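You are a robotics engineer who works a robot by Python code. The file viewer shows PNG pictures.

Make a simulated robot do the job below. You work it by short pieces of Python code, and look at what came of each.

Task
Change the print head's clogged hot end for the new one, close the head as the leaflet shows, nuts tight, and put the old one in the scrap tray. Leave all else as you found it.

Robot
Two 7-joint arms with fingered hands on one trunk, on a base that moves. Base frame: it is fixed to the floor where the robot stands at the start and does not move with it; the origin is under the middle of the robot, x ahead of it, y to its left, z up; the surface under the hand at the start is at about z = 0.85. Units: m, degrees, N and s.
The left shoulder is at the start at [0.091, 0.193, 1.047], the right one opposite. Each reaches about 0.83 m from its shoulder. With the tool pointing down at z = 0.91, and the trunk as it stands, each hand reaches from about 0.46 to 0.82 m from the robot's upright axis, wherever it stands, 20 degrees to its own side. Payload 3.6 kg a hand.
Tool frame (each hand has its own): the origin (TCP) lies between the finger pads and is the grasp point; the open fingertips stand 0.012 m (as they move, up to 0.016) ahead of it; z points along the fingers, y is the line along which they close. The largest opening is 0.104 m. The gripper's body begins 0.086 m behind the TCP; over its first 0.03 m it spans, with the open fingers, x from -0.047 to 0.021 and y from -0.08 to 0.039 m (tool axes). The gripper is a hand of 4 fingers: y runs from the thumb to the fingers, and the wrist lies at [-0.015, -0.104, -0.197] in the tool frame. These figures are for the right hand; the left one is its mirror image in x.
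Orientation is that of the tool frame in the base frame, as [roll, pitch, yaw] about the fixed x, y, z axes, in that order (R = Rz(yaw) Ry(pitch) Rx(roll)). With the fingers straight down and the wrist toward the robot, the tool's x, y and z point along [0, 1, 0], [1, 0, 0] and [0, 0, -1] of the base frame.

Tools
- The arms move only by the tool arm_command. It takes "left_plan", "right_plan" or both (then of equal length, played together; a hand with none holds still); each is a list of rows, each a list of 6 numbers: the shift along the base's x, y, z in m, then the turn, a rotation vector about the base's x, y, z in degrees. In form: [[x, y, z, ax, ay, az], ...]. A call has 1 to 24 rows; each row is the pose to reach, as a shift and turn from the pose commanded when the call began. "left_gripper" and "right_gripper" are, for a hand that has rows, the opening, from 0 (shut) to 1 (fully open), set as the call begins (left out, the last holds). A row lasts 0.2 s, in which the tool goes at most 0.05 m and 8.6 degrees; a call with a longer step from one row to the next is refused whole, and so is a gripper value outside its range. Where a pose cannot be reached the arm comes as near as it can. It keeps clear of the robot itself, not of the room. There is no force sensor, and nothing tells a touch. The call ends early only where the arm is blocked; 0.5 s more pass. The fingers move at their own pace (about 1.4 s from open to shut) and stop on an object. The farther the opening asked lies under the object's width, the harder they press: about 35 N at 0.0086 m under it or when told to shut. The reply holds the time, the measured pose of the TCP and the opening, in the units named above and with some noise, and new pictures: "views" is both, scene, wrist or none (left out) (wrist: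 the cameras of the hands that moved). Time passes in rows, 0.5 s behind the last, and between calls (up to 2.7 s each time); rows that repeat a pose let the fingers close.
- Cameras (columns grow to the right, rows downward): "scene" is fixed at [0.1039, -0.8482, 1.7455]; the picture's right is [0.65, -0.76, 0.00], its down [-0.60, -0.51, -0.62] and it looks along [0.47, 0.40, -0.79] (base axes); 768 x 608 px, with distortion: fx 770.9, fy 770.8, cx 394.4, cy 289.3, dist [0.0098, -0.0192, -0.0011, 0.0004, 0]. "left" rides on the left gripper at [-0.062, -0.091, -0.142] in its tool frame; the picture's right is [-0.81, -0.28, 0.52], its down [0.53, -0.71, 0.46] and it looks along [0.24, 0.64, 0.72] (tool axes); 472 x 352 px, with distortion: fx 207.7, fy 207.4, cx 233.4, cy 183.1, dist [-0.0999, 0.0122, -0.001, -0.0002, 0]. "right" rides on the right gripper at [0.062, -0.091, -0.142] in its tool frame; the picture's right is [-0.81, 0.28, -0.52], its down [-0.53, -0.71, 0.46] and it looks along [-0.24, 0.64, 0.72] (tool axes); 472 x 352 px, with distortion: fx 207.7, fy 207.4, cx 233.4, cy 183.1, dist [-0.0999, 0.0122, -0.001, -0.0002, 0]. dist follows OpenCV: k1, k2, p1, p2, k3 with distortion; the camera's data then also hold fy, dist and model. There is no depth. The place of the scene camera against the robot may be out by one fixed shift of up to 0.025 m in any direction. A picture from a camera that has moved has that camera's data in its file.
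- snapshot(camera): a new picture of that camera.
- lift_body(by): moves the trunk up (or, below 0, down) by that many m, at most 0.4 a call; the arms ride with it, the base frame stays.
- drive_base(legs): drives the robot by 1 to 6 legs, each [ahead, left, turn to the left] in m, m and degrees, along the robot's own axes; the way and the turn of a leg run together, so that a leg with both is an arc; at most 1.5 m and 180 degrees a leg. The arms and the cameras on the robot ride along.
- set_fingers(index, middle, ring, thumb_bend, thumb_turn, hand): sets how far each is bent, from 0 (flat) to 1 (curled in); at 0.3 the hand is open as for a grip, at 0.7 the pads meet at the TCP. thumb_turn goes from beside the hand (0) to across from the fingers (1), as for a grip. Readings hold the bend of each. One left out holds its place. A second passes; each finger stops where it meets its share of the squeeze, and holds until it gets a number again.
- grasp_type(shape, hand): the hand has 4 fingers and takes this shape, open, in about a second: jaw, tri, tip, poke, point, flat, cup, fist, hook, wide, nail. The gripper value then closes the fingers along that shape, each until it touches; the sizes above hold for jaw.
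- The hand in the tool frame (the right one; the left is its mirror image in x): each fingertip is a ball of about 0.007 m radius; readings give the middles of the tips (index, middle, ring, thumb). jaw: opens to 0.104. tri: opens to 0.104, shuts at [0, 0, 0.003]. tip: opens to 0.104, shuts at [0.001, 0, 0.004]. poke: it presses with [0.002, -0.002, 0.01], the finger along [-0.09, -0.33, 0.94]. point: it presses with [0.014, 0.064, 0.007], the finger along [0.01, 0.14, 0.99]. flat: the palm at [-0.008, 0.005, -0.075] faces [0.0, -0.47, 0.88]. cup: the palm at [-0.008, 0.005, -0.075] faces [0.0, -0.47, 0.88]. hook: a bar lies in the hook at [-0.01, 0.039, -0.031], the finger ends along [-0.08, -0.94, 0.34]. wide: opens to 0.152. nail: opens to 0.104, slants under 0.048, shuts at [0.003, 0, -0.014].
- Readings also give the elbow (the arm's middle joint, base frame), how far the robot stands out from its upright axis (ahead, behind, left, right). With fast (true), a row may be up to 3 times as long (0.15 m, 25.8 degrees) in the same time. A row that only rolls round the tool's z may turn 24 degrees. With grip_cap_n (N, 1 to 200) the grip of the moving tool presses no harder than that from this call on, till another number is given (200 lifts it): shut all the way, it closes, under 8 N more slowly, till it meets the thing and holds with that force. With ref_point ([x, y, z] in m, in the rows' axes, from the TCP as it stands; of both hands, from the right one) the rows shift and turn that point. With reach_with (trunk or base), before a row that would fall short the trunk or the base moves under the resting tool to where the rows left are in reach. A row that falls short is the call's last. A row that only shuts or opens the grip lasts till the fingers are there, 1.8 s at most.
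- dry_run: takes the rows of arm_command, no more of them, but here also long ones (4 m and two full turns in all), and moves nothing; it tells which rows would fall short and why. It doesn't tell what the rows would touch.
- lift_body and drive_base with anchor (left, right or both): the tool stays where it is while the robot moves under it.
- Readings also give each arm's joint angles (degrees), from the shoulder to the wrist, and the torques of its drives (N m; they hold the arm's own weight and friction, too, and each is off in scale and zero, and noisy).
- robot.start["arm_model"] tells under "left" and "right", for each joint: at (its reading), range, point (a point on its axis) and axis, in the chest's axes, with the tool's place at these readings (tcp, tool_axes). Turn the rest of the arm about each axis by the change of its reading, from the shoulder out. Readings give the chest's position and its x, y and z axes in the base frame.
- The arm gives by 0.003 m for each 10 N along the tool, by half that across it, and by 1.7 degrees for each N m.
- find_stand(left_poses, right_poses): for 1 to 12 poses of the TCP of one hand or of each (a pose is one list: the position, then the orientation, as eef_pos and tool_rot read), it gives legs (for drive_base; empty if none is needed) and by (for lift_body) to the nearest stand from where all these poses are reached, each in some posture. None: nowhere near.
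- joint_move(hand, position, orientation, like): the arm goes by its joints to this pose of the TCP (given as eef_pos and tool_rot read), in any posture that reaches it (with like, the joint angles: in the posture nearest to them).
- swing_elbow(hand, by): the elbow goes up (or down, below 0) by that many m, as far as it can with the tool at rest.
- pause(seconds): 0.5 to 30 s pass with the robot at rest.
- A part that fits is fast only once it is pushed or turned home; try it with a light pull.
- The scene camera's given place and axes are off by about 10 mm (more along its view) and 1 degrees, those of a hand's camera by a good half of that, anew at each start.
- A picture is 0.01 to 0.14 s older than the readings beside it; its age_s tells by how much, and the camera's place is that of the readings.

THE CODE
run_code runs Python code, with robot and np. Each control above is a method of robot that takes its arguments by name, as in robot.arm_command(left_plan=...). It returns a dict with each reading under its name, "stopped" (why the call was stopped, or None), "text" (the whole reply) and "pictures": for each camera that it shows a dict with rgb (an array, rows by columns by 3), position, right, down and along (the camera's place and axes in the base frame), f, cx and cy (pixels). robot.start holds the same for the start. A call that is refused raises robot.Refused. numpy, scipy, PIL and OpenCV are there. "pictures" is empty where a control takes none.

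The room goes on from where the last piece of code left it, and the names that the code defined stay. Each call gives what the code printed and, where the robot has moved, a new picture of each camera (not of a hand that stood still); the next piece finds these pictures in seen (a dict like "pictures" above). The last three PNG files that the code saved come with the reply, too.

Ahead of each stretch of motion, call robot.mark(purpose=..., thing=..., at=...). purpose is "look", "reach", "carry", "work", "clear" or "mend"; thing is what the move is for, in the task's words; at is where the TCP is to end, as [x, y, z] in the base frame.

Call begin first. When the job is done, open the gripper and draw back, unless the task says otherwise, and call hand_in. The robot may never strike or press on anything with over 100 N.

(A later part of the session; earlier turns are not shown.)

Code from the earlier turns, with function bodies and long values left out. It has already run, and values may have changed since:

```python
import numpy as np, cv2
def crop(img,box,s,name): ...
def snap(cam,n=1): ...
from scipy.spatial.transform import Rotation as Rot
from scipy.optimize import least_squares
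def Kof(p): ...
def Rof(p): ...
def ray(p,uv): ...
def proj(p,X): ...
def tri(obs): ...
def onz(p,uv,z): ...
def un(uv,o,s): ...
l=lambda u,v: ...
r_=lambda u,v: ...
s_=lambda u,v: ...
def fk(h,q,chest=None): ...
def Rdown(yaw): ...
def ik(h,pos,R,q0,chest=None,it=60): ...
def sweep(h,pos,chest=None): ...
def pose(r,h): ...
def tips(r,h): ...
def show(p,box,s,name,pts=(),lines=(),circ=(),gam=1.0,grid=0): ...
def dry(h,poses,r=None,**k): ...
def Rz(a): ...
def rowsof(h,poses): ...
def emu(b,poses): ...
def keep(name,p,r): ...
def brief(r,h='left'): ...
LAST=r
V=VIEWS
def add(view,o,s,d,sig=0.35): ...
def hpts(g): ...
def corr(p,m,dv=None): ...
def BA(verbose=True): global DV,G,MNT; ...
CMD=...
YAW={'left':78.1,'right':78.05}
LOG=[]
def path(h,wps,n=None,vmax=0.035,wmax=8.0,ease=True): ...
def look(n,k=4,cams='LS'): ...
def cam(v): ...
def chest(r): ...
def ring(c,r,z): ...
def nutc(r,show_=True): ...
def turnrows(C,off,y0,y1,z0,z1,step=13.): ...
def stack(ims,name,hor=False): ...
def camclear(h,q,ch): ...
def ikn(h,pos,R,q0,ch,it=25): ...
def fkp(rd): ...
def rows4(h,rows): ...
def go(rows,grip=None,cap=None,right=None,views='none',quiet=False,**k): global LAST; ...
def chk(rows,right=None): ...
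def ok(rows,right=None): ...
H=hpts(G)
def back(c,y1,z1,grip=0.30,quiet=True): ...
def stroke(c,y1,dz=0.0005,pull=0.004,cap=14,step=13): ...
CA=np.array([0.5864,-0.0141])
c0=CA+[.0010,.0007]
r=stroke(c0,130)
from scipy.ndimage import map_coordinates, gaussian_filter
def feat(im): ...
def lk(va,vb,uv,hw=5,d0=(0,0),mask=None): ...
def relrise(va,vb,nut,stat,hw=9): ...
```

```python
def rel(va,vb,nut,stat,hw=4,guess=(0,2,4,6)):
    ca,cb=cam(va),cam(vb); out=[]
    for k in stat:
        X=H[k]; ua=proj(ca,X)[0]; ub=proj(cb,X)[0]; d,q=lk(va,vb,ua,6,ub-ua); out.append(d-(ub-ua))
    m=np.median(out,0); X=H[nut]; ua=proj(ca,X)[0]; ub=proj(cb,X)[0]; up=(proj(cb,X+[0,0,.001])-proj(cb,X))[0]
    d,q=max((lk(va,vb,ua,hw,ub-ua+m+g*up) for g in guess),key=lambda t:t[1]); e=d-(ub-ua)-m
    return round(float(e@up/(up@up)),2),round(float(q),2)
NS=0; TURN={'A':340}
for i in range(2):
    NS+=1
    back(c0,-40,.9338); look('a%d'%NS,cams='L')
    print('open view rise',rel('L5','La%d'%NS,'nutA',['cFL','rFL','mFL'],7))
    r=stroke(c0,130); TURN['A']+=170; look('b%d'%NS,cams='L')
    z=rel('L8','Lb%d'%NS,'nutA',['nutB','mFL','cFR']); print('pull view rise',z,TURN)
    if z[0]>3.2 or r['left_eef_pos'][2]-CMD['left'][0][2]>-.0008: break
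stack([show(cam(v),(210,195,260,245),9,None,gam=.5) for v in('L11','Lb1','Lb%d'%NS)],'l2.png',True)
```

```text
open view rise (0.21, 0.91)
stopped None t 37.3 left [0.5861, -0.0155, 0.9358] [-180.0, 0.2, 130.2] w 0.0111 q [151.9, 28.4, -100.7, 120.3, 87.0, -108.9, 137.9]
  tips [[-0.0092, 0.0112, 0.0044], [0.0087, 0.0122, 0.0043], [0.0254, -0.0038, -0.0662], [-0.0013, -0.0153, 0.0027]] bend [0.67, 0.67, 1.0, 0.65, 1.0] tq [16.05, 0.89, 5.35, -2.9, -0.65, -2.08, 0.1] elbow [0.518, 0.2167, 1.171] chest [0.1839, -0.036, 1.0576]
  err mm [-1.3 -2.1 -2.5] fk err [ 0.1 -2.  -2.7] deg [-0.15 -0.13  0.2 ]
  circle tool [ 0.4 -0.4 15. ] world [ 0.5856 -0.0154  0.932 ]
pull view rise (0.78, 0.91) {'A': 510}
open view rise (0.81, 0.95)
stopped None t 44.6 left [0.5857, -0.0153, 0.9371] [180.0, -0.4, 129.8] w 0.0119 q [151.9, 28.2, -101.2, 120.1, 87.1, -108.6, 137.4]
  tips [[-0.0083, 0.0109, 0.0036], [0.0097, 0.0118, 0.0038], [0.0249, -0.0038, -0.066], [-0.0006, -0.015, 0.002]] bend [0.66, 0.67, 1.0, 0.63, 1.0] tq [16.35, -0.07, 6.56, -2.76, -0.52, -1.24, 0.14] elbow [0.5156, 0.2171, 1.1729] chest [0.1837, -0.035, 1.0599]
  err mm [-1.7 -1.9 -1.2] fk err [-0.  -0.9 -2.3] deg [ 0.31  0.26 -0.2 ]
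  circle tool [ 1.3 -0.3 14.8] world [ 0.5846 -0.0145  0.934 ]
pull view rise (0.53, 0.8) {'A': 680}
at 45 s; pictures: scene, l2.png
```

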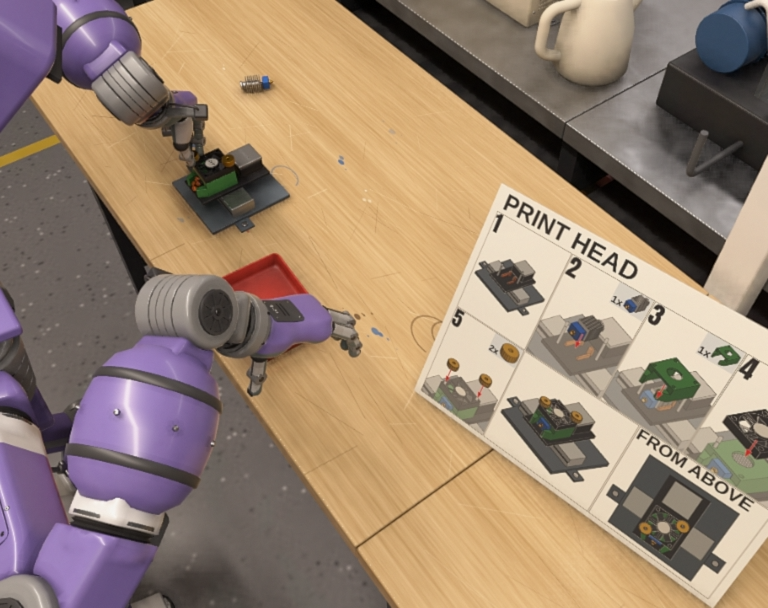

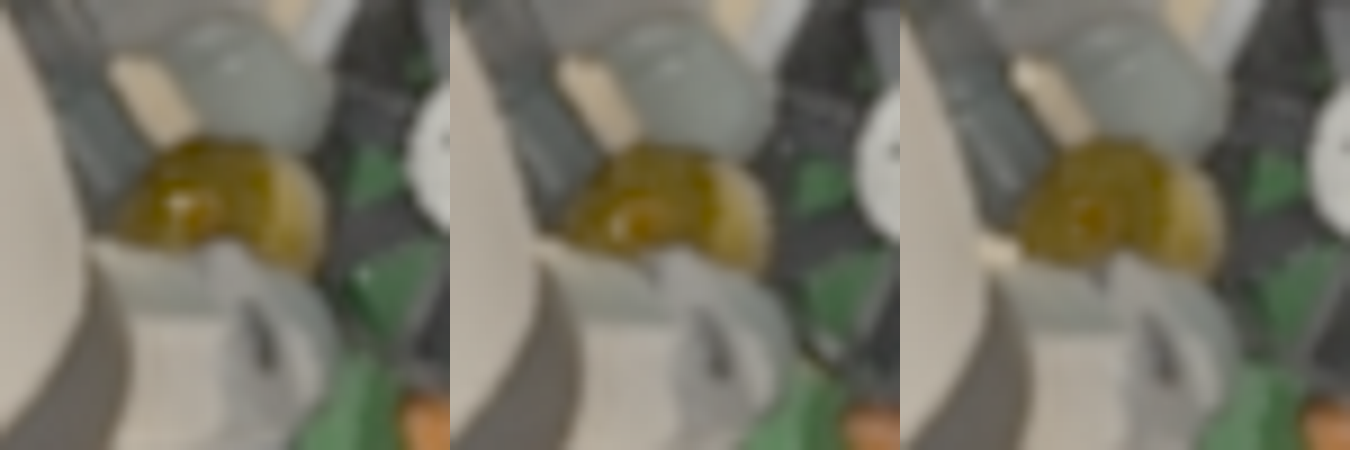

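```python
def free_sig(r):
    return (r['left_eef_pos'][2]+fkp(r)[2])/2-CMD['left'][0][2]
for i in range(3):
    NS+=1
    back(c0,-40,.9342+.0003*i); look('a%d'%NS,cams='L')
    print('open view rise',rel('L5','La%d'%NS,'nutA',['cFL','rFL','mFL'],7))
    r=stroke(c0,130); TURN['A']+=170; look('b%d'%NS,cams='L')
    z=rel('L8','Lb%d'%NS,'nutA',['nutB','mFL','cFR']); print('pull view rise',z,TURN,'lag',free_sig(r))
    if z[0]>3.2 or free_sig(r)>-.0009: break
stack([show(cam(v),(210,195,260,245),9,None,gam=.5) for v in('Lb%d'%(NS-2),'Lb%d'%(NS-1),'Lb%d'%NS)],'l2.png',True)
stack([show(cam(v),(210,195,260,245),9,None,gam=.5) for v in('L5','La%d'%(NS-1),'La%d'%NS)],'l.png',True)
```

```text
open view rise (0.54, 0.96)
stopped None t 52.1 left [0.5874, -0.0147, 0.9367] [179.9, -0.2, 130.1] w 0.0092 q [150.8, 28.2, -99.8, 119.9, 86.6, -110.1, 137.8]
  tips [[-0.0077, 0.0099, 0.0039], [0.0084, 0.0103, 0.004], [0.0256, -0.0041, -0.0661], [-0.0009, -0.0144, 0.0039]] bend [0.67, 0.66, 1.0, 0.64, 1.0] tq [15.7, 0.59, 5.6, -2.16, -0.29, -1.8, 0.02] elbow [0.5208, 0.2172, 1.1677] chest [0.1835, -0.0359, 1.058]
  err mm [ 0.  -1.3 -2. ] fk err [ 0.1 -2.1 -3.3] deg [0.22 0.05 0.1 ]
  circle tool [ 0.6 -0.9 13.6] world [ 0.5863 -0.0148  0.9328]
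pull view rise (1.43, 0.94) {'A': 850} lag -0.0026345454394299805
open view rise (1.29, 0.89)
stopped None t 58.9 left [0.5869, -0.0142, 0.9362] [-179.8, 0.0, 129.9] w 0.0115 q [151.8, 28.4, -100.6, 120.2, 87.2, -109.0, 137.6]
  tips [[-0.0083, 0.0121, 0.0036], [0.0093, 0.0115, 0.0036], [0.0251, -0.0043, -0.0652], [0.0004, -0.0143, 0.0026]] bend [0.67, 0.67, 1.0, 0.65, 1.0] tq [16.23, 0.11, 6.5, -3.02, -0.81, -1.2, 0.13] elbow [0.5196, 0.2161, 1.1709] chest [0.1834, -0.0355, 1.0588]
  err mm [-0.5 -0.8 -2.8] fk err [-1.1 -1.3 -2.4] deg [-0.13  0.15 -0.1 ]
  circle tool [ 0.1  0.2 14.5] world [ 0.587  -0.014   0.9329]
pull view rise (3.05, 0.8) {'A': 1020} lag -0.002577678236569292
open view rise (1.18, 0.97)
stopped None t 65.9 left [0.5861, -0.0155, 0.9383] [179.8, 0.1, 130.2] w 0.0101 q [151.1, 27.9, -102.4, 120.4, 86.2, -107.7, 138.7]
  tips [[-0.0087, 0.0123, 0.0037], [0.0088, 0.0123, 0.004], [0.0253, -0.0039, -0.0658], [0.0007, -0.0156, 0.0026]] bend [0.66, 0.66, 1.0, 0.65, 1.0] tq [16.34, 1.22, 5.9, -2.34, -0.39, -1.62, 0.1] elbow [0.5194, 0.2157, 1.1808] chest [0.1817, -0.034, 1.0686]
  err mm [-1.3 -2.1 -1. ] fk err [-0.4 -0.5 -2.1] deg [ 0.05 -0.22  0.2 ]
  circle tool [ 0.1 -0.3 15.3] world [ 0.5859 -0.0156  0.9349]
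pull view rise (3.32, 0.76) {'A': 1190} lag -0.001525368352420453
at 66 s; pictures: scene, l2.png, l.png
```

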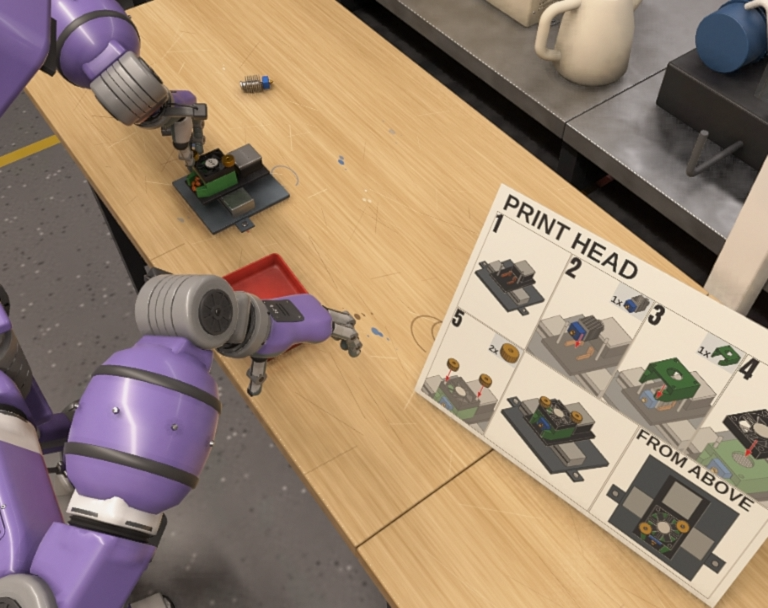

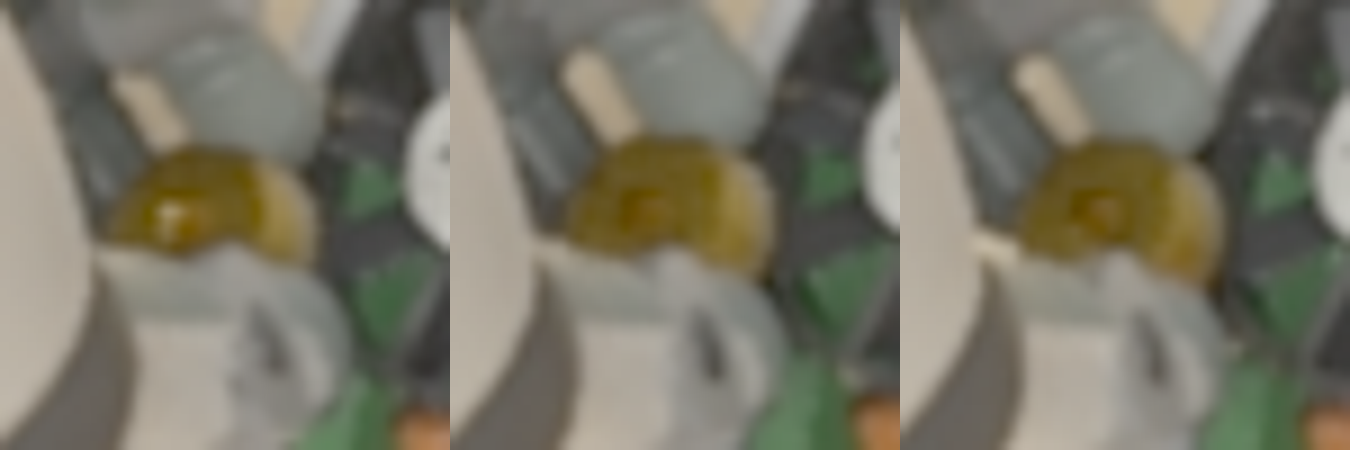

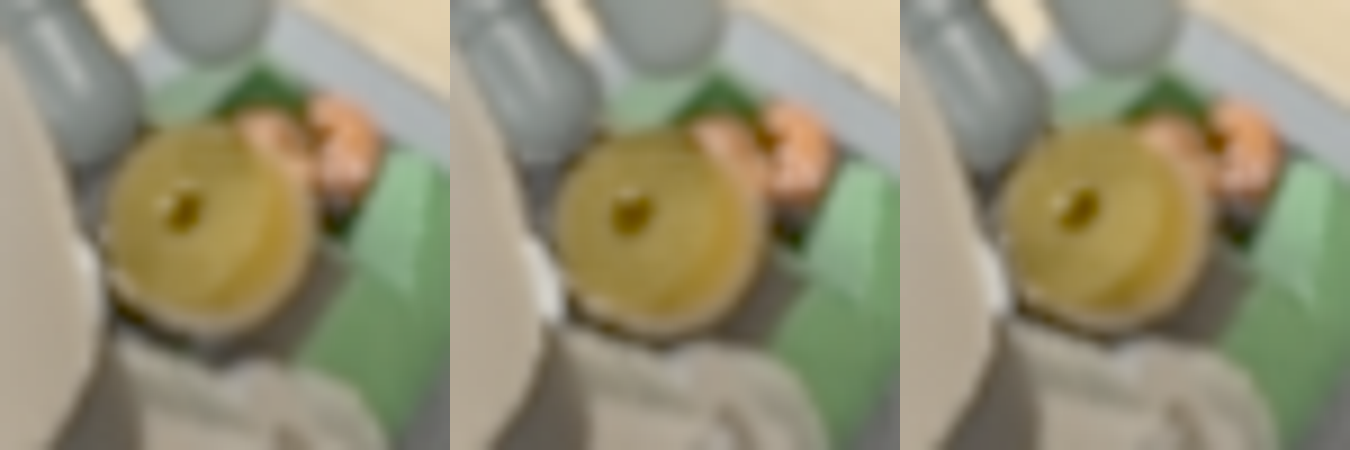

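```python
TCAM=np.array([-0.0624,-0.0917,-0.1428])
RC=np.mean([pose(V[k]['rd'],'left')[1].T@Rof(V[k]) for k in V if k[0]=='L'],0); u_,s_,vt_=np.linalg.svd(RC); RC=u_@vt_
TC=np.array([pose(V[k]['rd'],'left')[1].T@(V[k]['position']-pose(V[k]['rd'],'left')[0]) for k in V if k[0]=='L']); print(TC.mean(0),TC.std(0)); TCAM=TC.mean(0)
def tcp_of(c):
    Rn=Rof(c)@Rot.from_rotvec(MNT['L'][3:]).as_matrix().T; pn=c['position']-Rn@MNT['L'][:3]; Rt=Rn@RC.T
    return pn-Rt@TCAM,Rt
def pnp_rel(va,vb,keys):
    ca,cb=cam(va),cam(vb); X=[];U=[]
    for k in keys:
        ua=proj(ca,H[k])[0]; ub=proj(cb,H[k])[0]; d,q=lk(va,vb,ua,6,ub-ua)
        if q>.9: X.append(H[k]); U.append(ua+d)
    f=lambda x:np.r_[((proj(corr(cb,np.zeros(6),x),X)-U)/.15).ravel(),x/([.002]*3+[.004]*3)]
    s=least_squares(f,np.zeros(6),x_scale=.001,loss='soft_l1'); return corr(cb,np.zeros(6),s.x),np.abs(s.fun[:-6]).mean()*.15,len(X)
keys=['mFL','mRL','mRR','nutB','pRR','pFR','tFR','tRR','scR','rFR','rRR','cFR','cRR']
for v in ['L8','L9','L11']+['Lb%d'%i for i in range(1,NS+1)]:
    c,e,n=pnp_rel('L8',v,keys); t,R=tcp_of(c); print(v,t,V[v]['rd']['left_eef_pos'],round(e,2),n)
print([round(x[0][2],4) for x in LOG if x[0][3]==130])
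```

```text
[-0.0626 -0.0907 -0.1419] [0.0007 0.0013 0.0011]
L8 [ 0.5882 -0.0142  0.9345] [0.5871, -0.0152, 0.9346] 0.0 13
L9 [ 0.5882 -0.0136  0.9355] [0.5873, -0.0147, 0.9361] 0.08 13
L11 [ 0.587  -0.0133  0.9359] [0.5859, -0.0148, 0.9355] 0.1 13
Lb1 [ 0.588  -0.0135  0.936 ] [0.5861, -0.0155, 0.9358] 0.07 13
Lb2 [ 0.5878 -0.0131  0.936 ] [0.5857, -0.0153, 0.9371] 0.11 13
Lb3 [ 0.5884 -0.0135  0.9364] [0.5874, -0.0147, 0.9367] 0.08 13
Lb4 [ 0.5871 -0.013   0.9365] [0.5869, -0.0142, 0.9362] 0.09 13
Lb5 [ 0.5873 -0.0132  0.9373] [0.5861, -0.0155, 0.9383] 0.08 13
[np.float64(0.9335), 0.938, np.float64(0.938), np.float64(0.9383), np.float64(0.9383), np.float64(0.9387), np.float64(0.939), np.float64(0.9393)]
at 66 s; pictures: none, as the robot has not moved
```

```python
def lag(v,ref='L8',ks=keys):
    c,e,n=pnp_rel(ref,v,ks); t,R=tcp_of(c); return t,1000*(t[2]-CMD['left'][0][2])
zg=.9350
for i in range(4):
    NS+=1; zg+=.00025
    back(c0,-55,zg); look('a%d'%NS,cams='L',k=2)
    r=stroke(c0,130,dz=.0003); TURN['A']+=185; look('b%d'%NS,cams='L')
    t,lg=lag('Lb%d'%NS); print('vision tcp',t,'lag',round(lg,1),TURN)
    if lg>-1.1: break
stack([show(cam(v),(210,195,260,245),9,None,gam=.5) for v in('Lb%d'%(NS-2),'Lb%d'%(NS-1),'Lb%d'%NS)],'l2.png',True)
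stack([show(cam(v),(210,195,260,245),9,None,gam=.5) for v in('La%d'%(NS-2),'La%d'%(NS-1),'La%d'%NS)],'l.png',True)
```

```text
stopped None t 73.2 left [0.5866, -0.0139, 0.9396] [179.7, 0.0, 130.1] w 0.0093 q [151.9, 27.9, -102.5, 120.3, 86.7, -107.6, 138.3]
  tips [[-0.0097, 0.0124, 0.0046], [0.0088, 0.0133, 0.0035], [0.0258, -0.0043, -0.0667], [0.0003, -0.014, 0.0033]] bend [0.66, 0.66, 1.0, 0.67, 1.0] tq [13.36, -0.47, 4.83, -2.12, -0.38, -0.38, 0.07] elbow [0.5176, 0.216, 1.1778] chest [0.1811, -0.0342, 1.0682]
  err mm [-0.8 -0.5  0. ] fk err [-1.  -0.5  1. ] deg [ 0.19 -0.23  0.1 ]
  circle tool [ 0.1  1.  15. ] world [ 0.5873 -0.0131  0.9358]
vision tcp [ 0.5876 -0.0126  0.9402] lag 0.6 {'A': 1375}
at 73 s; pictures: scene, l2.png, l.png
```

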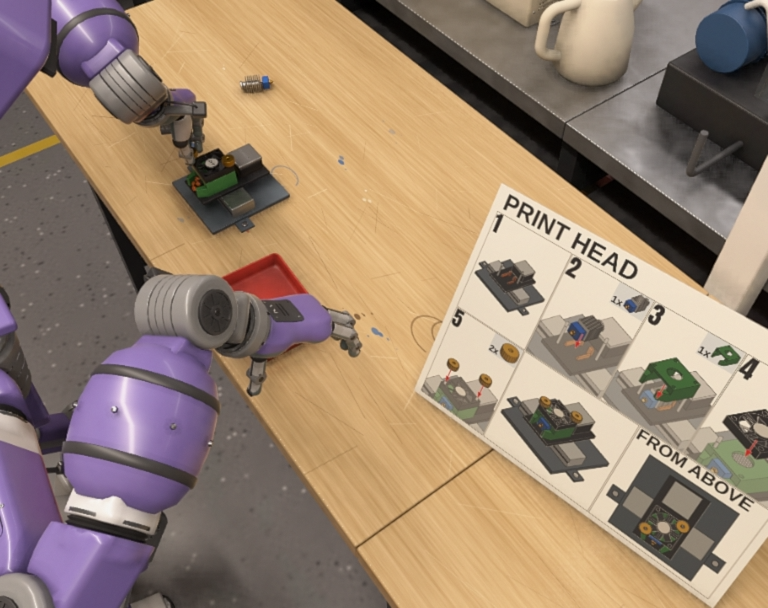

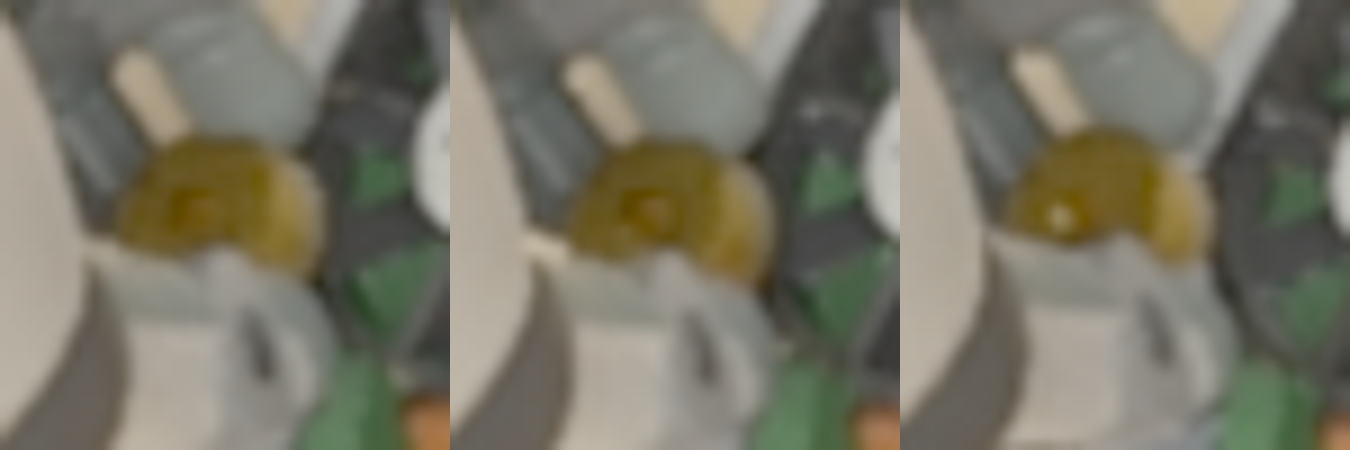

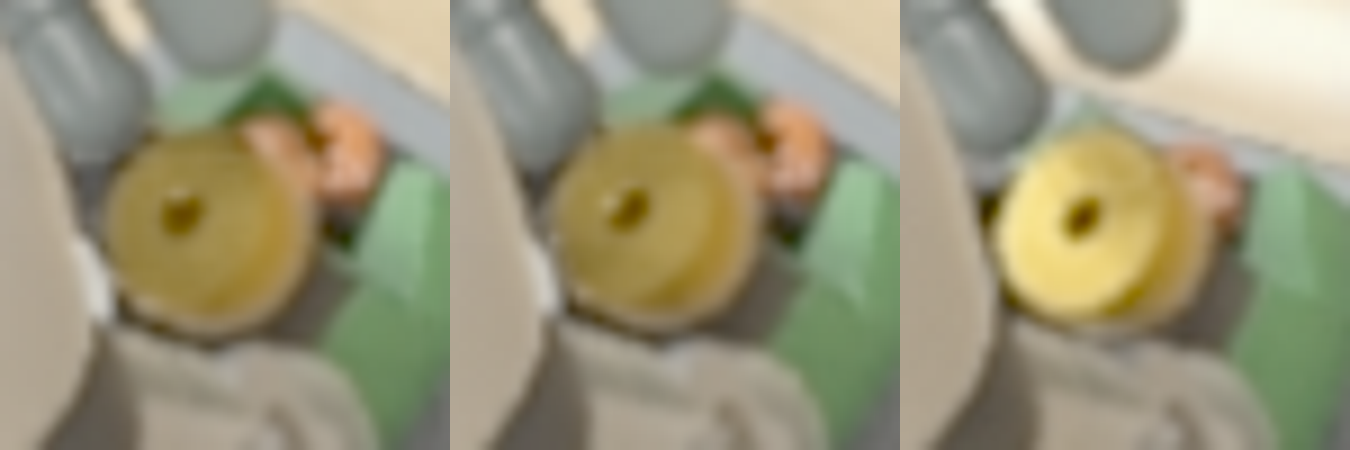

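```python
PA=np.array([0.600,0.115]); PB=np.array([0.665,0.100])
robot.mark(purpose='carry',thing='front nut to the table',at=[float(PA[0]),float(PA[1]),0.863])
rows=[(c0[0],c0[1],.946,130),(c0[0],c0[1],.957,127)]
sv=(CMD['left'],YAW['left']); CMD['left']=(np.array(rows[-1][:3]),Rdown(127)); YAW['left']=127
rows+=path('left',[(0.592,0.03,.968,108),(PA[0],PA[1]-.008,.93,82),(PA[0],PA[1],.882,75)],ease=False); CMD['left'],YAW['left']=sv
ok(rows); print(np.round(rows,3))
r=go(rows,cap=10); nutc(r)
look('12')
show(cam('L12'),(200,185,280,265),10,'l.png',gam=.6)
show(cam('S12'),(110,70,260,200),7,'s.png',gam=.7)
```

```text
[[  0.587  -0.013   0.946 130.   ]
 [  0.587  -0.013   0.957 127.   ]
 [  0.589   0.001   0.964 119.965]
 [  0.591   0.018   0.968 112.931]
 [  0.593   0.036   0.968 105.896]
 [  0.595   0.058   0.963  98.861]
 [  0.598   0.081   0.953  91.826]
 [  0.6     0.102   0.938  84.792]
 [  0.6     0.112   0.913  78.549]
 [  0.6     0.115   0.882  75.   ]]
stopped None t 75.8 left [0.5975, 0.1146, 0.8843] [180.0, -0.4, 74.9] w 0.0103 q [141.3, 77.3, -101.8, 139.2, 62.5, -71.8, 63.7]
  tips [[-0.0085, 0.0104, 0.0036], [0.0088, 0.0125, 0.0039], [0.0258, -0.0043, -0.0667], [0.0008, -0.0131, 0.0033]] bend [0.67, 0.65, 1.0, 0.66, 1.0] tq [9.3, -2.53, 5.49, -0.59, -0.43, 0.29, 0.15] elbow [0.3878, 0.4233, 1.0768] chest [0.1809, -0.0342, 1.0687]
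  err mm [-2.5 -0.4  2.3] fk err [-1.9 -0.5  2.3] deg [ 0.39 -0.1  -0.1 ]
  circle tool [ 1.4  0.7 13.9] world [0.5986 0.1158 0.8807]
at 76 s; pictures: scene, left, l.png, s.png
```

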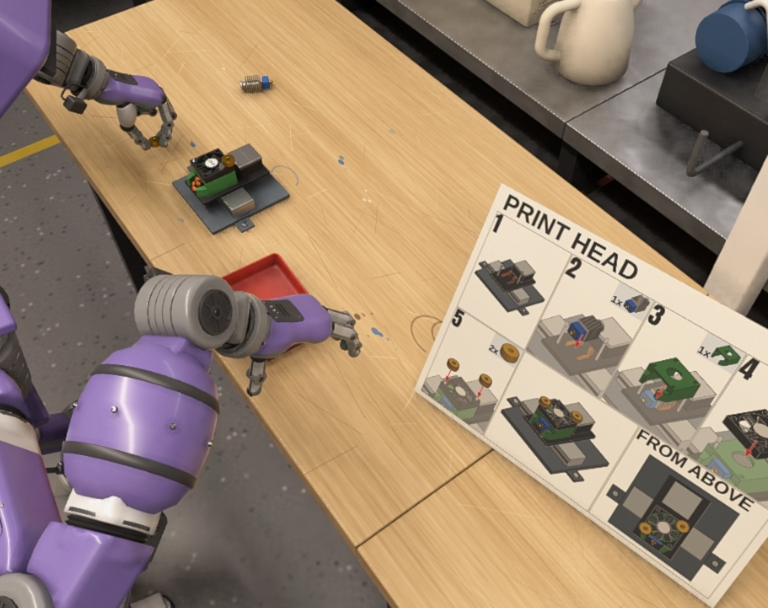

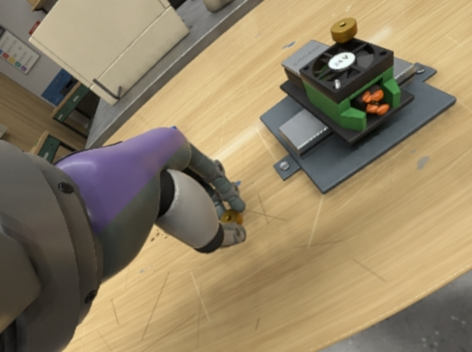

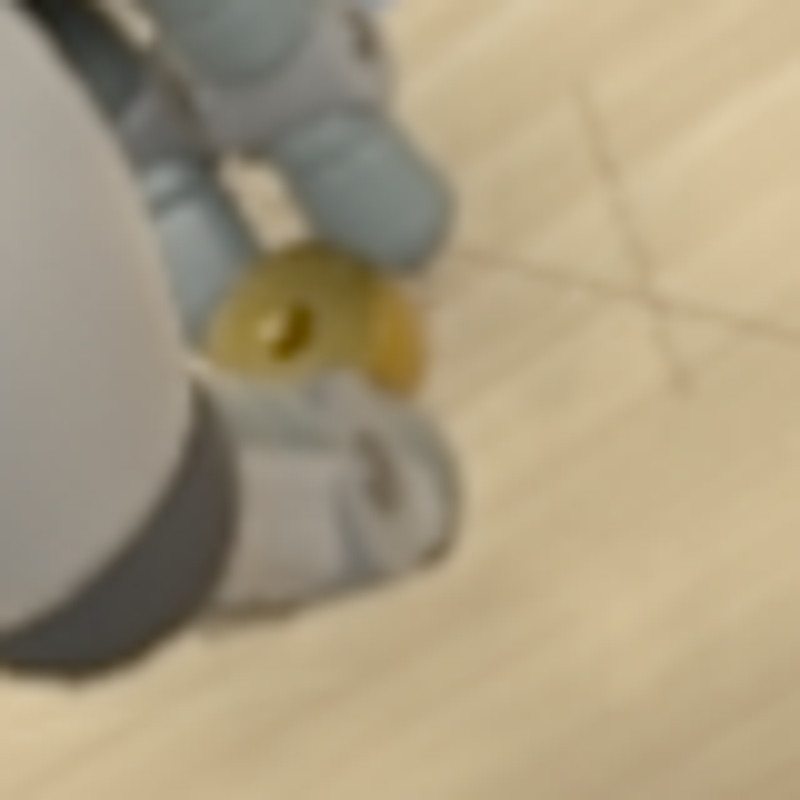

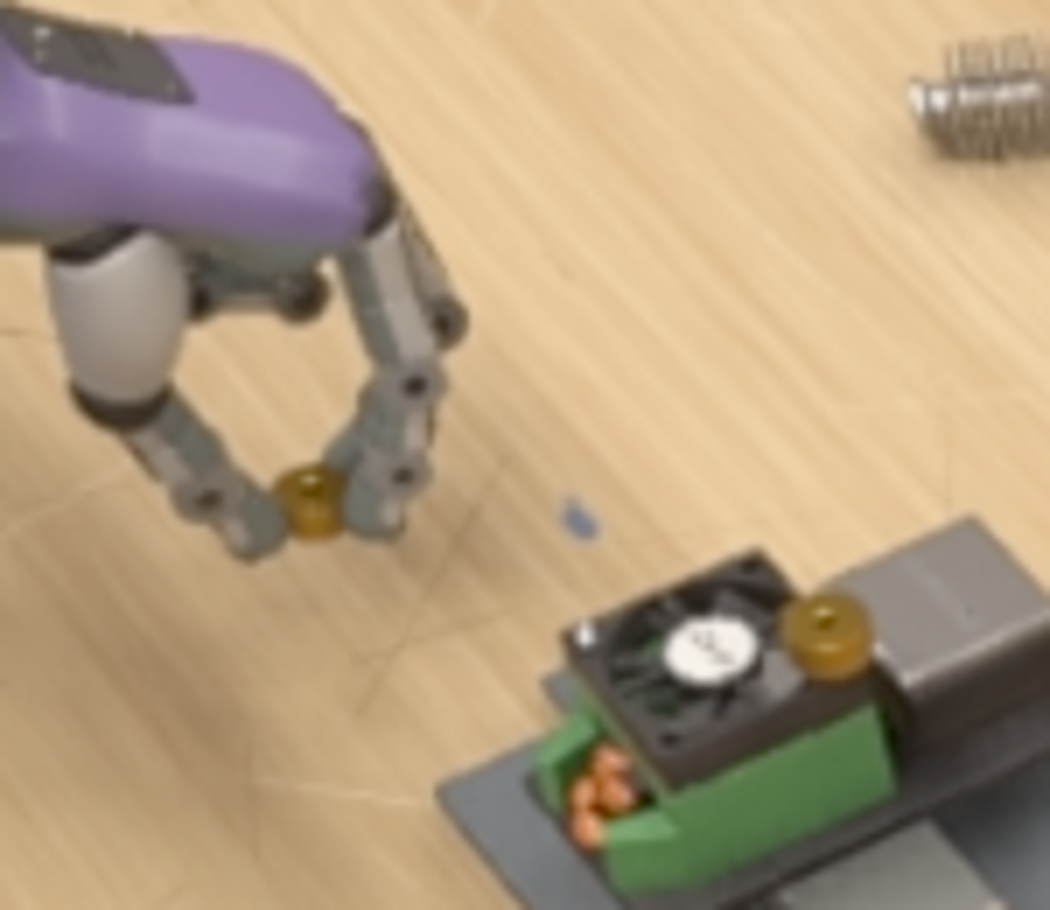

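```python
show(cam('L12'),(255,10,465,200),5.5,'l.png',gam=.7,pts=list(H.values()))
show(cam('L12'),(310,10,385,105),12,'l2.png',gam=.6)
t,R=pose(LAST,'left')
X,e=tri([(cam('L12'),un((290,329),(200,185),10)),(cam('S12'),un((310,487),(110,70),7))]); print(X,e,R.T@(X-t))
```

```text
[0.6018 0.1149 0.8838] [np.float64(0.7), np.float64(0.7)] [0.0015 0.0041 0.0005]
at 76 s; pictures: l.png, l2.png
```

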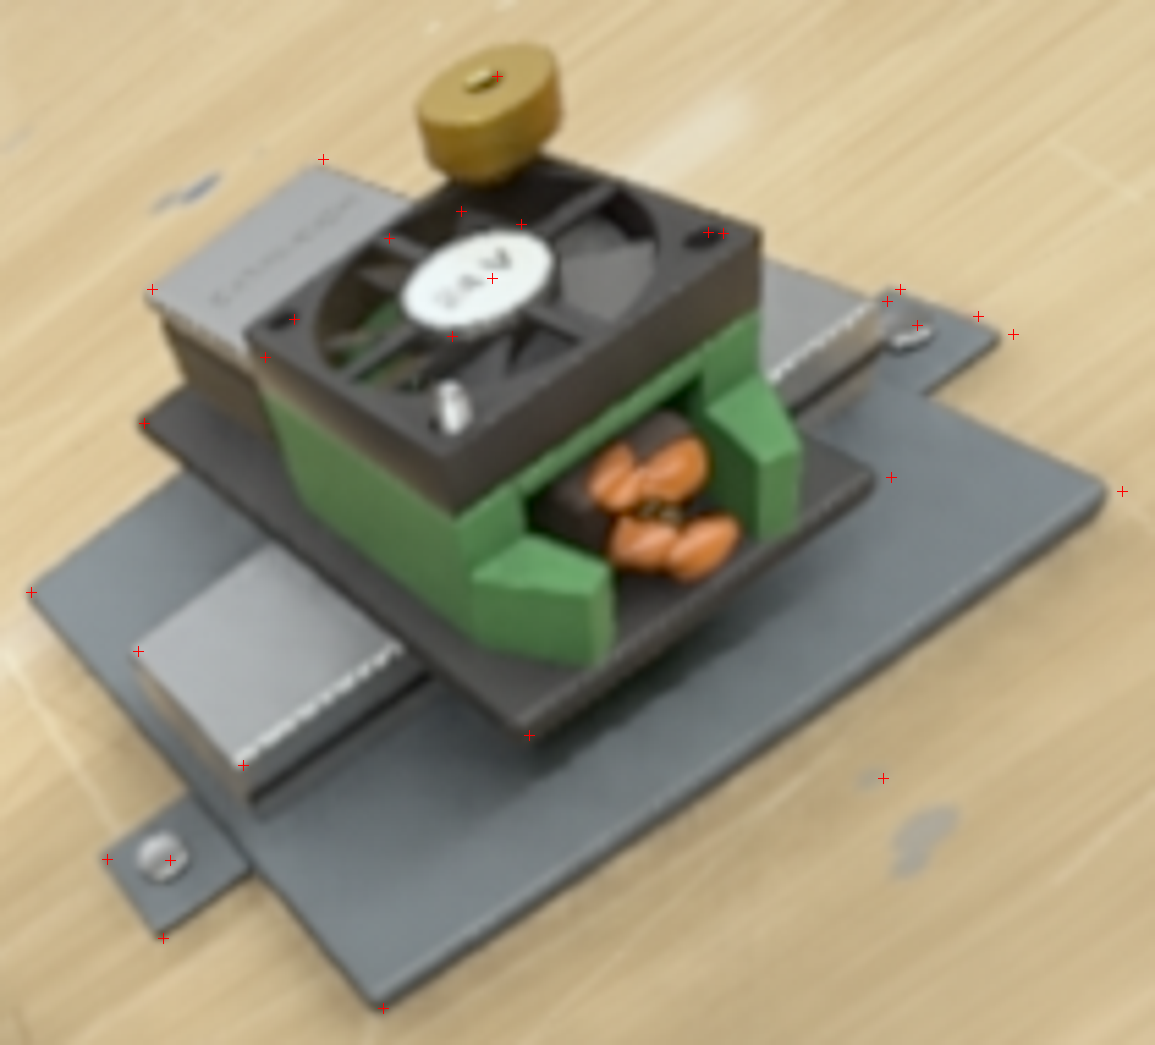

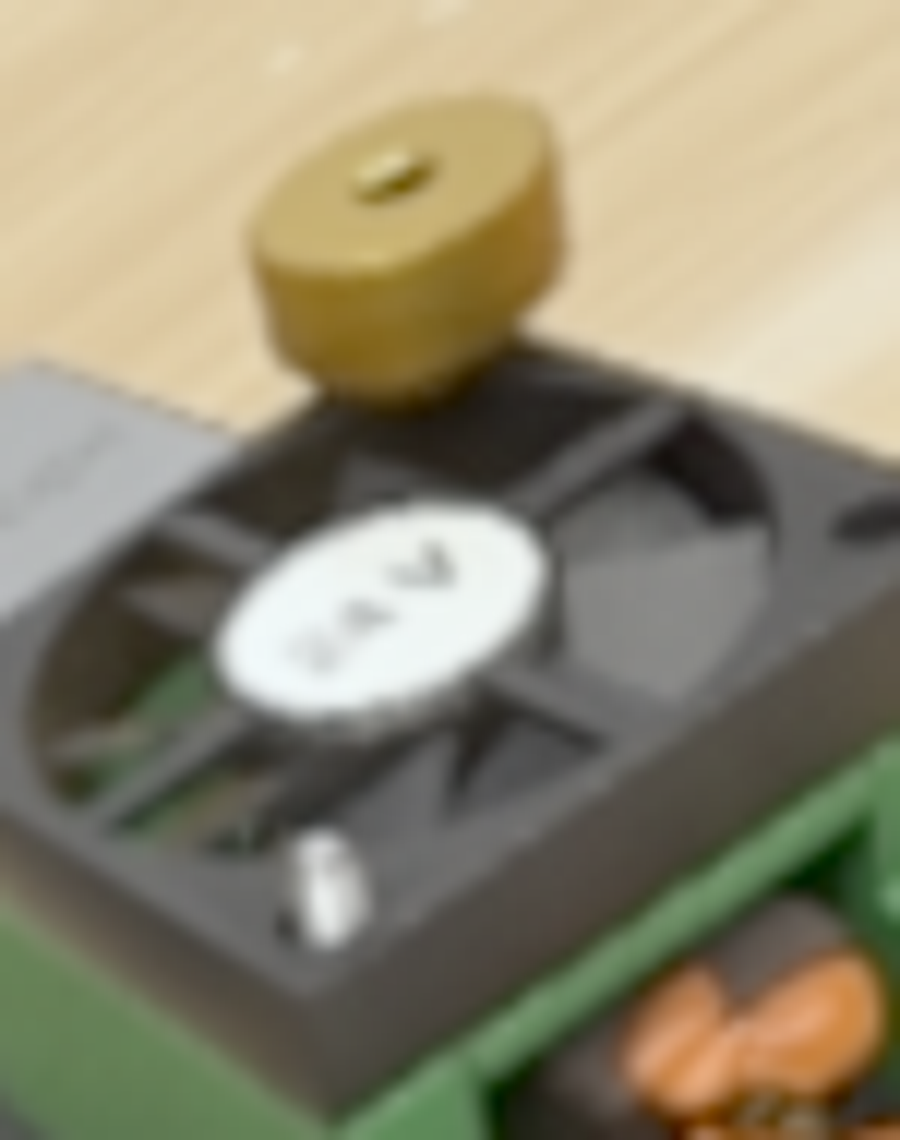

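```python
r=go([(PA[0],PA[1],.872,75),(PA[0],PA[1],.865,75),(PA[0],PA[1],.8620,75)]); nutc(r)
look('13')
show(cam('L13'),(200,185,280,265),8,'l.png',gam=.6)
show(cam('S13'),(120,120,200,180),10,'s.png',gam=.7)
```

```text
stopped None t 76.6 left [0.5988, 0.1155, 0.8619] [180.0, -0.2, 75.1] w 0.0103 q [138.0, 77.4, -103.3, 139.2, 58.1, -69.7, 65.1]
  tips [[-0.0085, 0.0104, 0.0036], [0.0088, 0.0125, 0.0039], [0.0258, -0.0043, -0.0667], [0.0008, -0.0131, 0.0033]] bend [0.67, 0.65, 1.0, 0.66, 1.0] tq [9.07, -1.44, 5.36, -0.31, -0.45, 0.46, 0.1] elbow [0.3919, 0.4232, 1.0723] chest [0.181, -0.0341, 1.0686]
  err mm [-1.2  0.5 -0.1] fk err [-1.1  0.3  0.8] deg [ 0.19 -0.05  0.1 ]
  circle tool [ 1.4  0.7 13.9] world [0.5999 0.1167 0.8583]
at 77 s; pictures: scene, left, l.png, s.png
```

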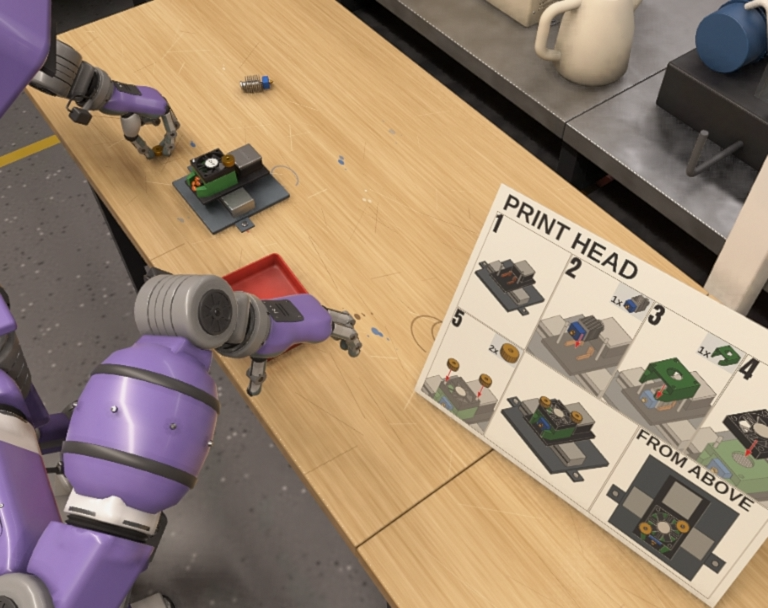

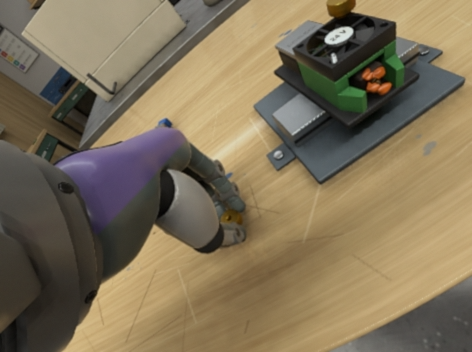

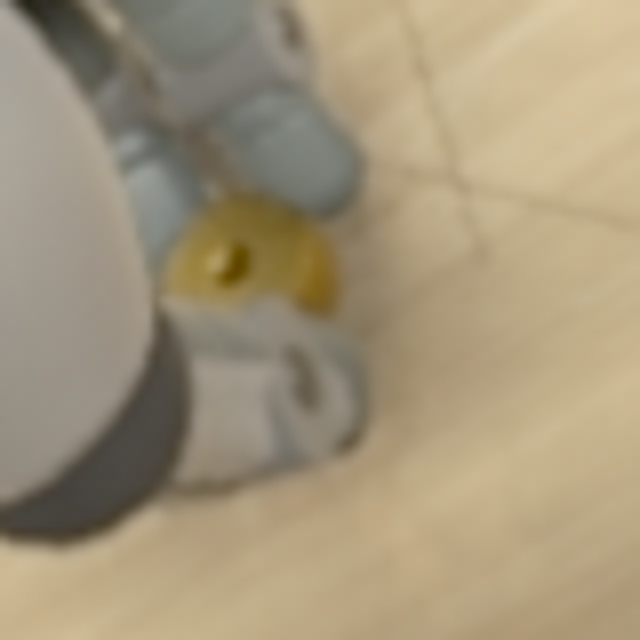

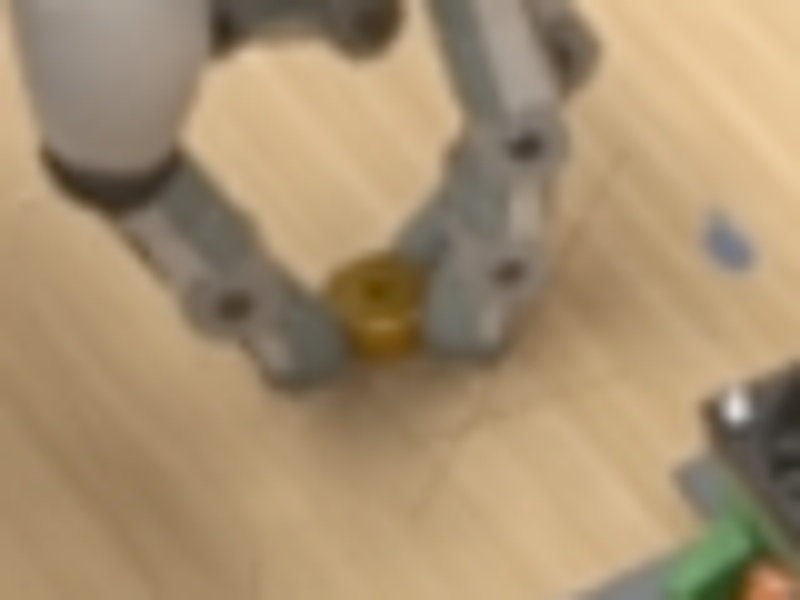

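```python
def pathfrom(start,wps,**k):
    sv=(CMD['left'],YAW['left']); CMD['left']=(np.array(start[:3]),Rdown(start[3])); YAW['left']=start[3]
    try: return path('left',wps,**k)
    finally: CMD['left'],YAW['left']=sv
cB=np.array([0.618,-0.0615])
robot.mark(purpose='clear',thing='front nut on the table',at=[float(PA[0]),float(PA[1]),0.885])
r=go([(PA[0],PA[1],.8610,75),(PA[0],PA[1],.8610,75)],grip=0.33)
look('14')
rows=[(PA[0],PA[1],.872,75)]; rows+=pathfrom(rows[-1],[(PA[0]+.002,PA[1]-.01,.915,58),(.608,.04,.962,15),(cB[0],cB[1]+.006,.962,-35),(cB[0],cB[1],.946,-52)],wmax=8.3,ease=False)
rows+=[(cB[0],cB[1],.937,-55),(cB[0],cB[1],.9330,-55)]
print(len(rows)); ok(rows)
robot.mark(purpose='reach',thing='rear nut of the print head',at=[float(cB[0]),float(cB[1]),0.933])
r=go(rows)
look('15')
stack([show(cam('L14'),(195,180,285,270),7,None,gam=.6),show(cam('L15'),(195,180,285,270),7,None,gam=.6,pts=list(H.values()))],'l.png',True)
show(cam('S15'),(120,110,280,210),6,'s.png',gam=.7)
```

```text
stopped None t 77.5 left [0.5989, 0.1156, 0.8621] [179.9, -0.2, 75.1] w 0.0156 q [138.0, 77.4, -103.3, 139.2, 58.1, -69.7, 65.1]
  tips [[-0.0112, 0.0154, 0.004], [0.0087, 0.017, 0.0042], [0.0258, -0.0043, -0.0667], [0.0007, -0.0172, 0.0033]] bend [0.63, 0.62, 1.0, 0.65, 1.0] tq [8.81, -2.06, 5.29, -0.31, -0.41, 0.3, 0.06] elbow [0.3919, 0.4232, 1.0723] chest [0.181, -0.0341, 1.0687]
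  err mm [-1.1  0.6  1.1] fk err [-1.1  0.3  2. ] deg [ 0.17 -0.15  0.1 ]
19
stopped None t 82.0 left [0.6178, -0.0612, 0.9332] [179.8, -0.1, -54.9] w 0.0322 q [129.8, 29.4, -85.7, 76.5, 129.8, -93.3, -81.9]
  tips [[-0.0087, 0.0232, 0.0041], [0.0087, 0.0243, 0.0043], [0.0249, -0.0072, -0.0552], [0.0002, -0.0251, 0.0021]] bend [0.57, 0.57, 0.95, 0.58, 1.0] tq [17.56, -0.05, 5.74, 0.16, 0.61, 0.16, 0.13] elbow [0.5443, 0.2159, 1.092] chest [0.1795, -0.0341, 1.0741]
  err mm [-0.2  0.3  0.2] fk err [-1.2 -0.6  0.3] deg [-0.2   0.11  0.1 ]
at 82 s; pictures: scene, left, l.png, s.png
```

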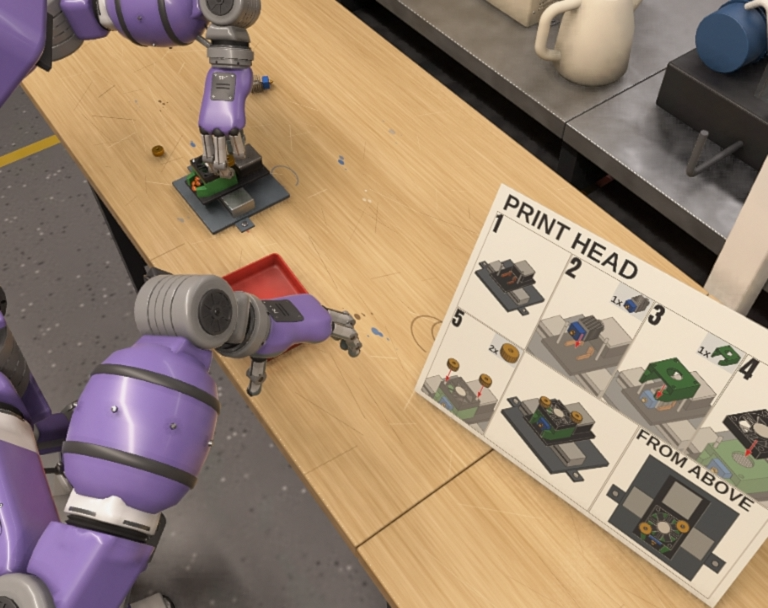

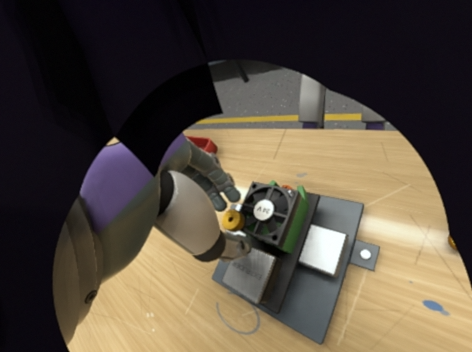

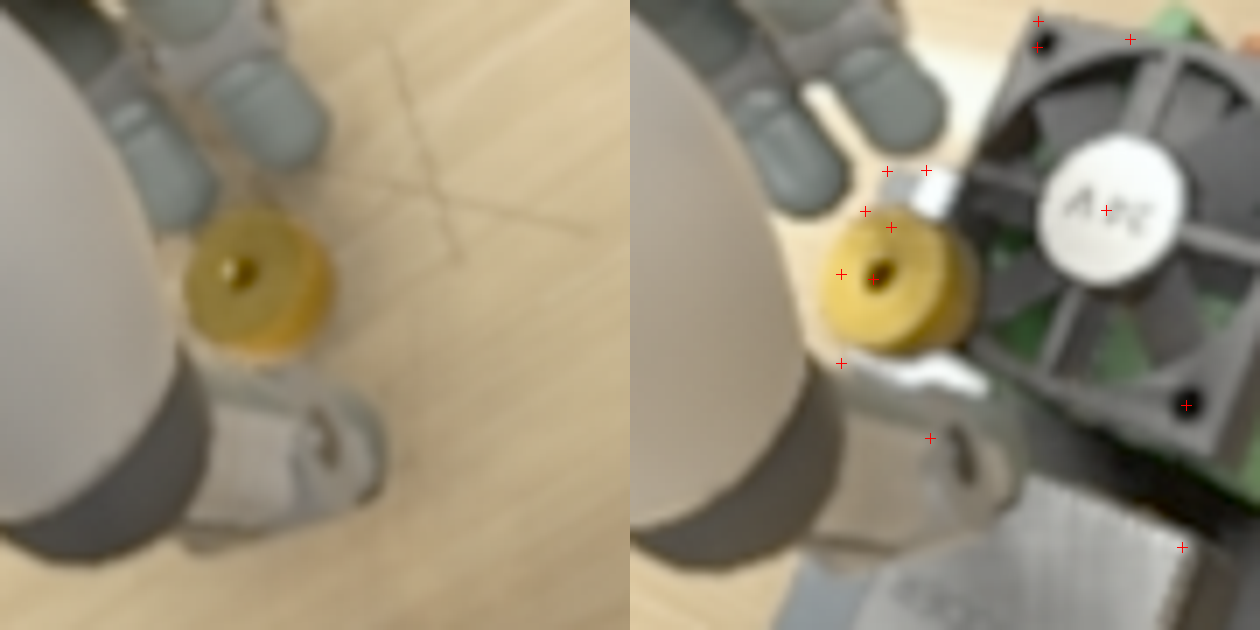

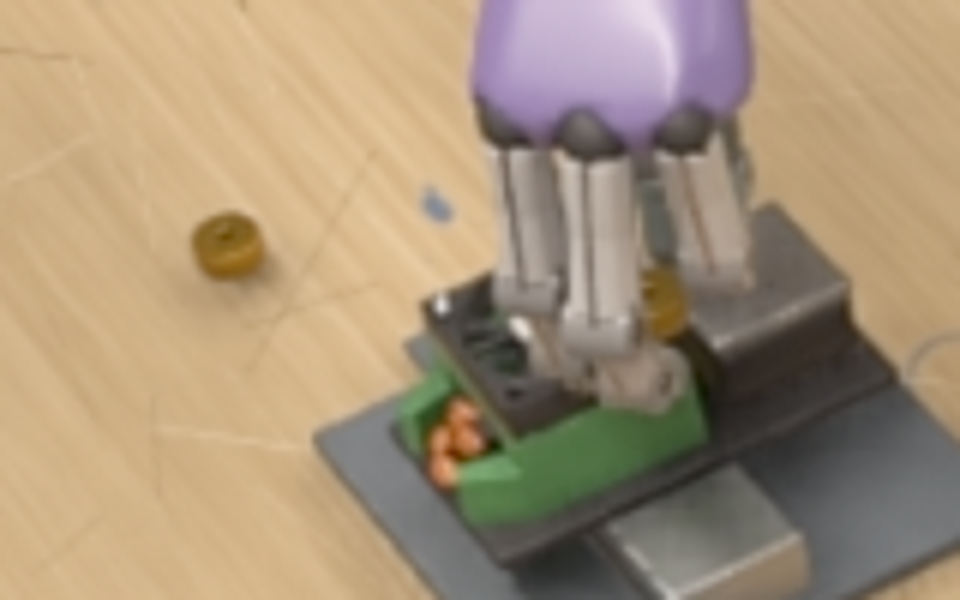

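```python
robot.mark(purpose='work',thing='rear nut: unscrew',at=[float(cB[0]),float(cB[1]),0.933])
rows=[(cB[0],cB[1],.9330,y) for y in(-55,-51,-44,-36,-28,-22)]; ok(rows)
r=go(rows,grip=0,cap=20); nutc(r)
look('16',cams='L')
show(cam('L16'),(195,180,285,270),7,'l.png',gam=.6)
```

```text
stopped None t 84.7 left [0.6177, -0.0628, 0.9335] [-179.6, -0.1, -22.1] w 0.0101 q [133.1, 40.4, -89.6, 92.6, 124.5, -71.1, -51.0]
  tips [[-0.0094, 0.0117, 0.0039], [0.0083, 0.0112, 0.0036], [0.0245, -0.0041, -0.0661], [0.0011, -0.0141, 0.003]] bend [0.66, 0.67, 1.0, 0.65, 1.0] tq [15.67, -1.38, 6.15, 0.33, 1.03, 0.64, 0.23] elbow [0.519, 0.276, 1.1017] chest [0.1809, -0.0327, 1.0737]
  err mm [-0.3 -1.3  0.5] fk err [1.1 1.2 0.3] deg [ 0.33 -0.24 -0.1 ]
  circle tool [-0.9  0.1 14.4] world [ 0.6169 -0.0626  0.93  ]
at 85 s; pictures: scene, left, l.png
```

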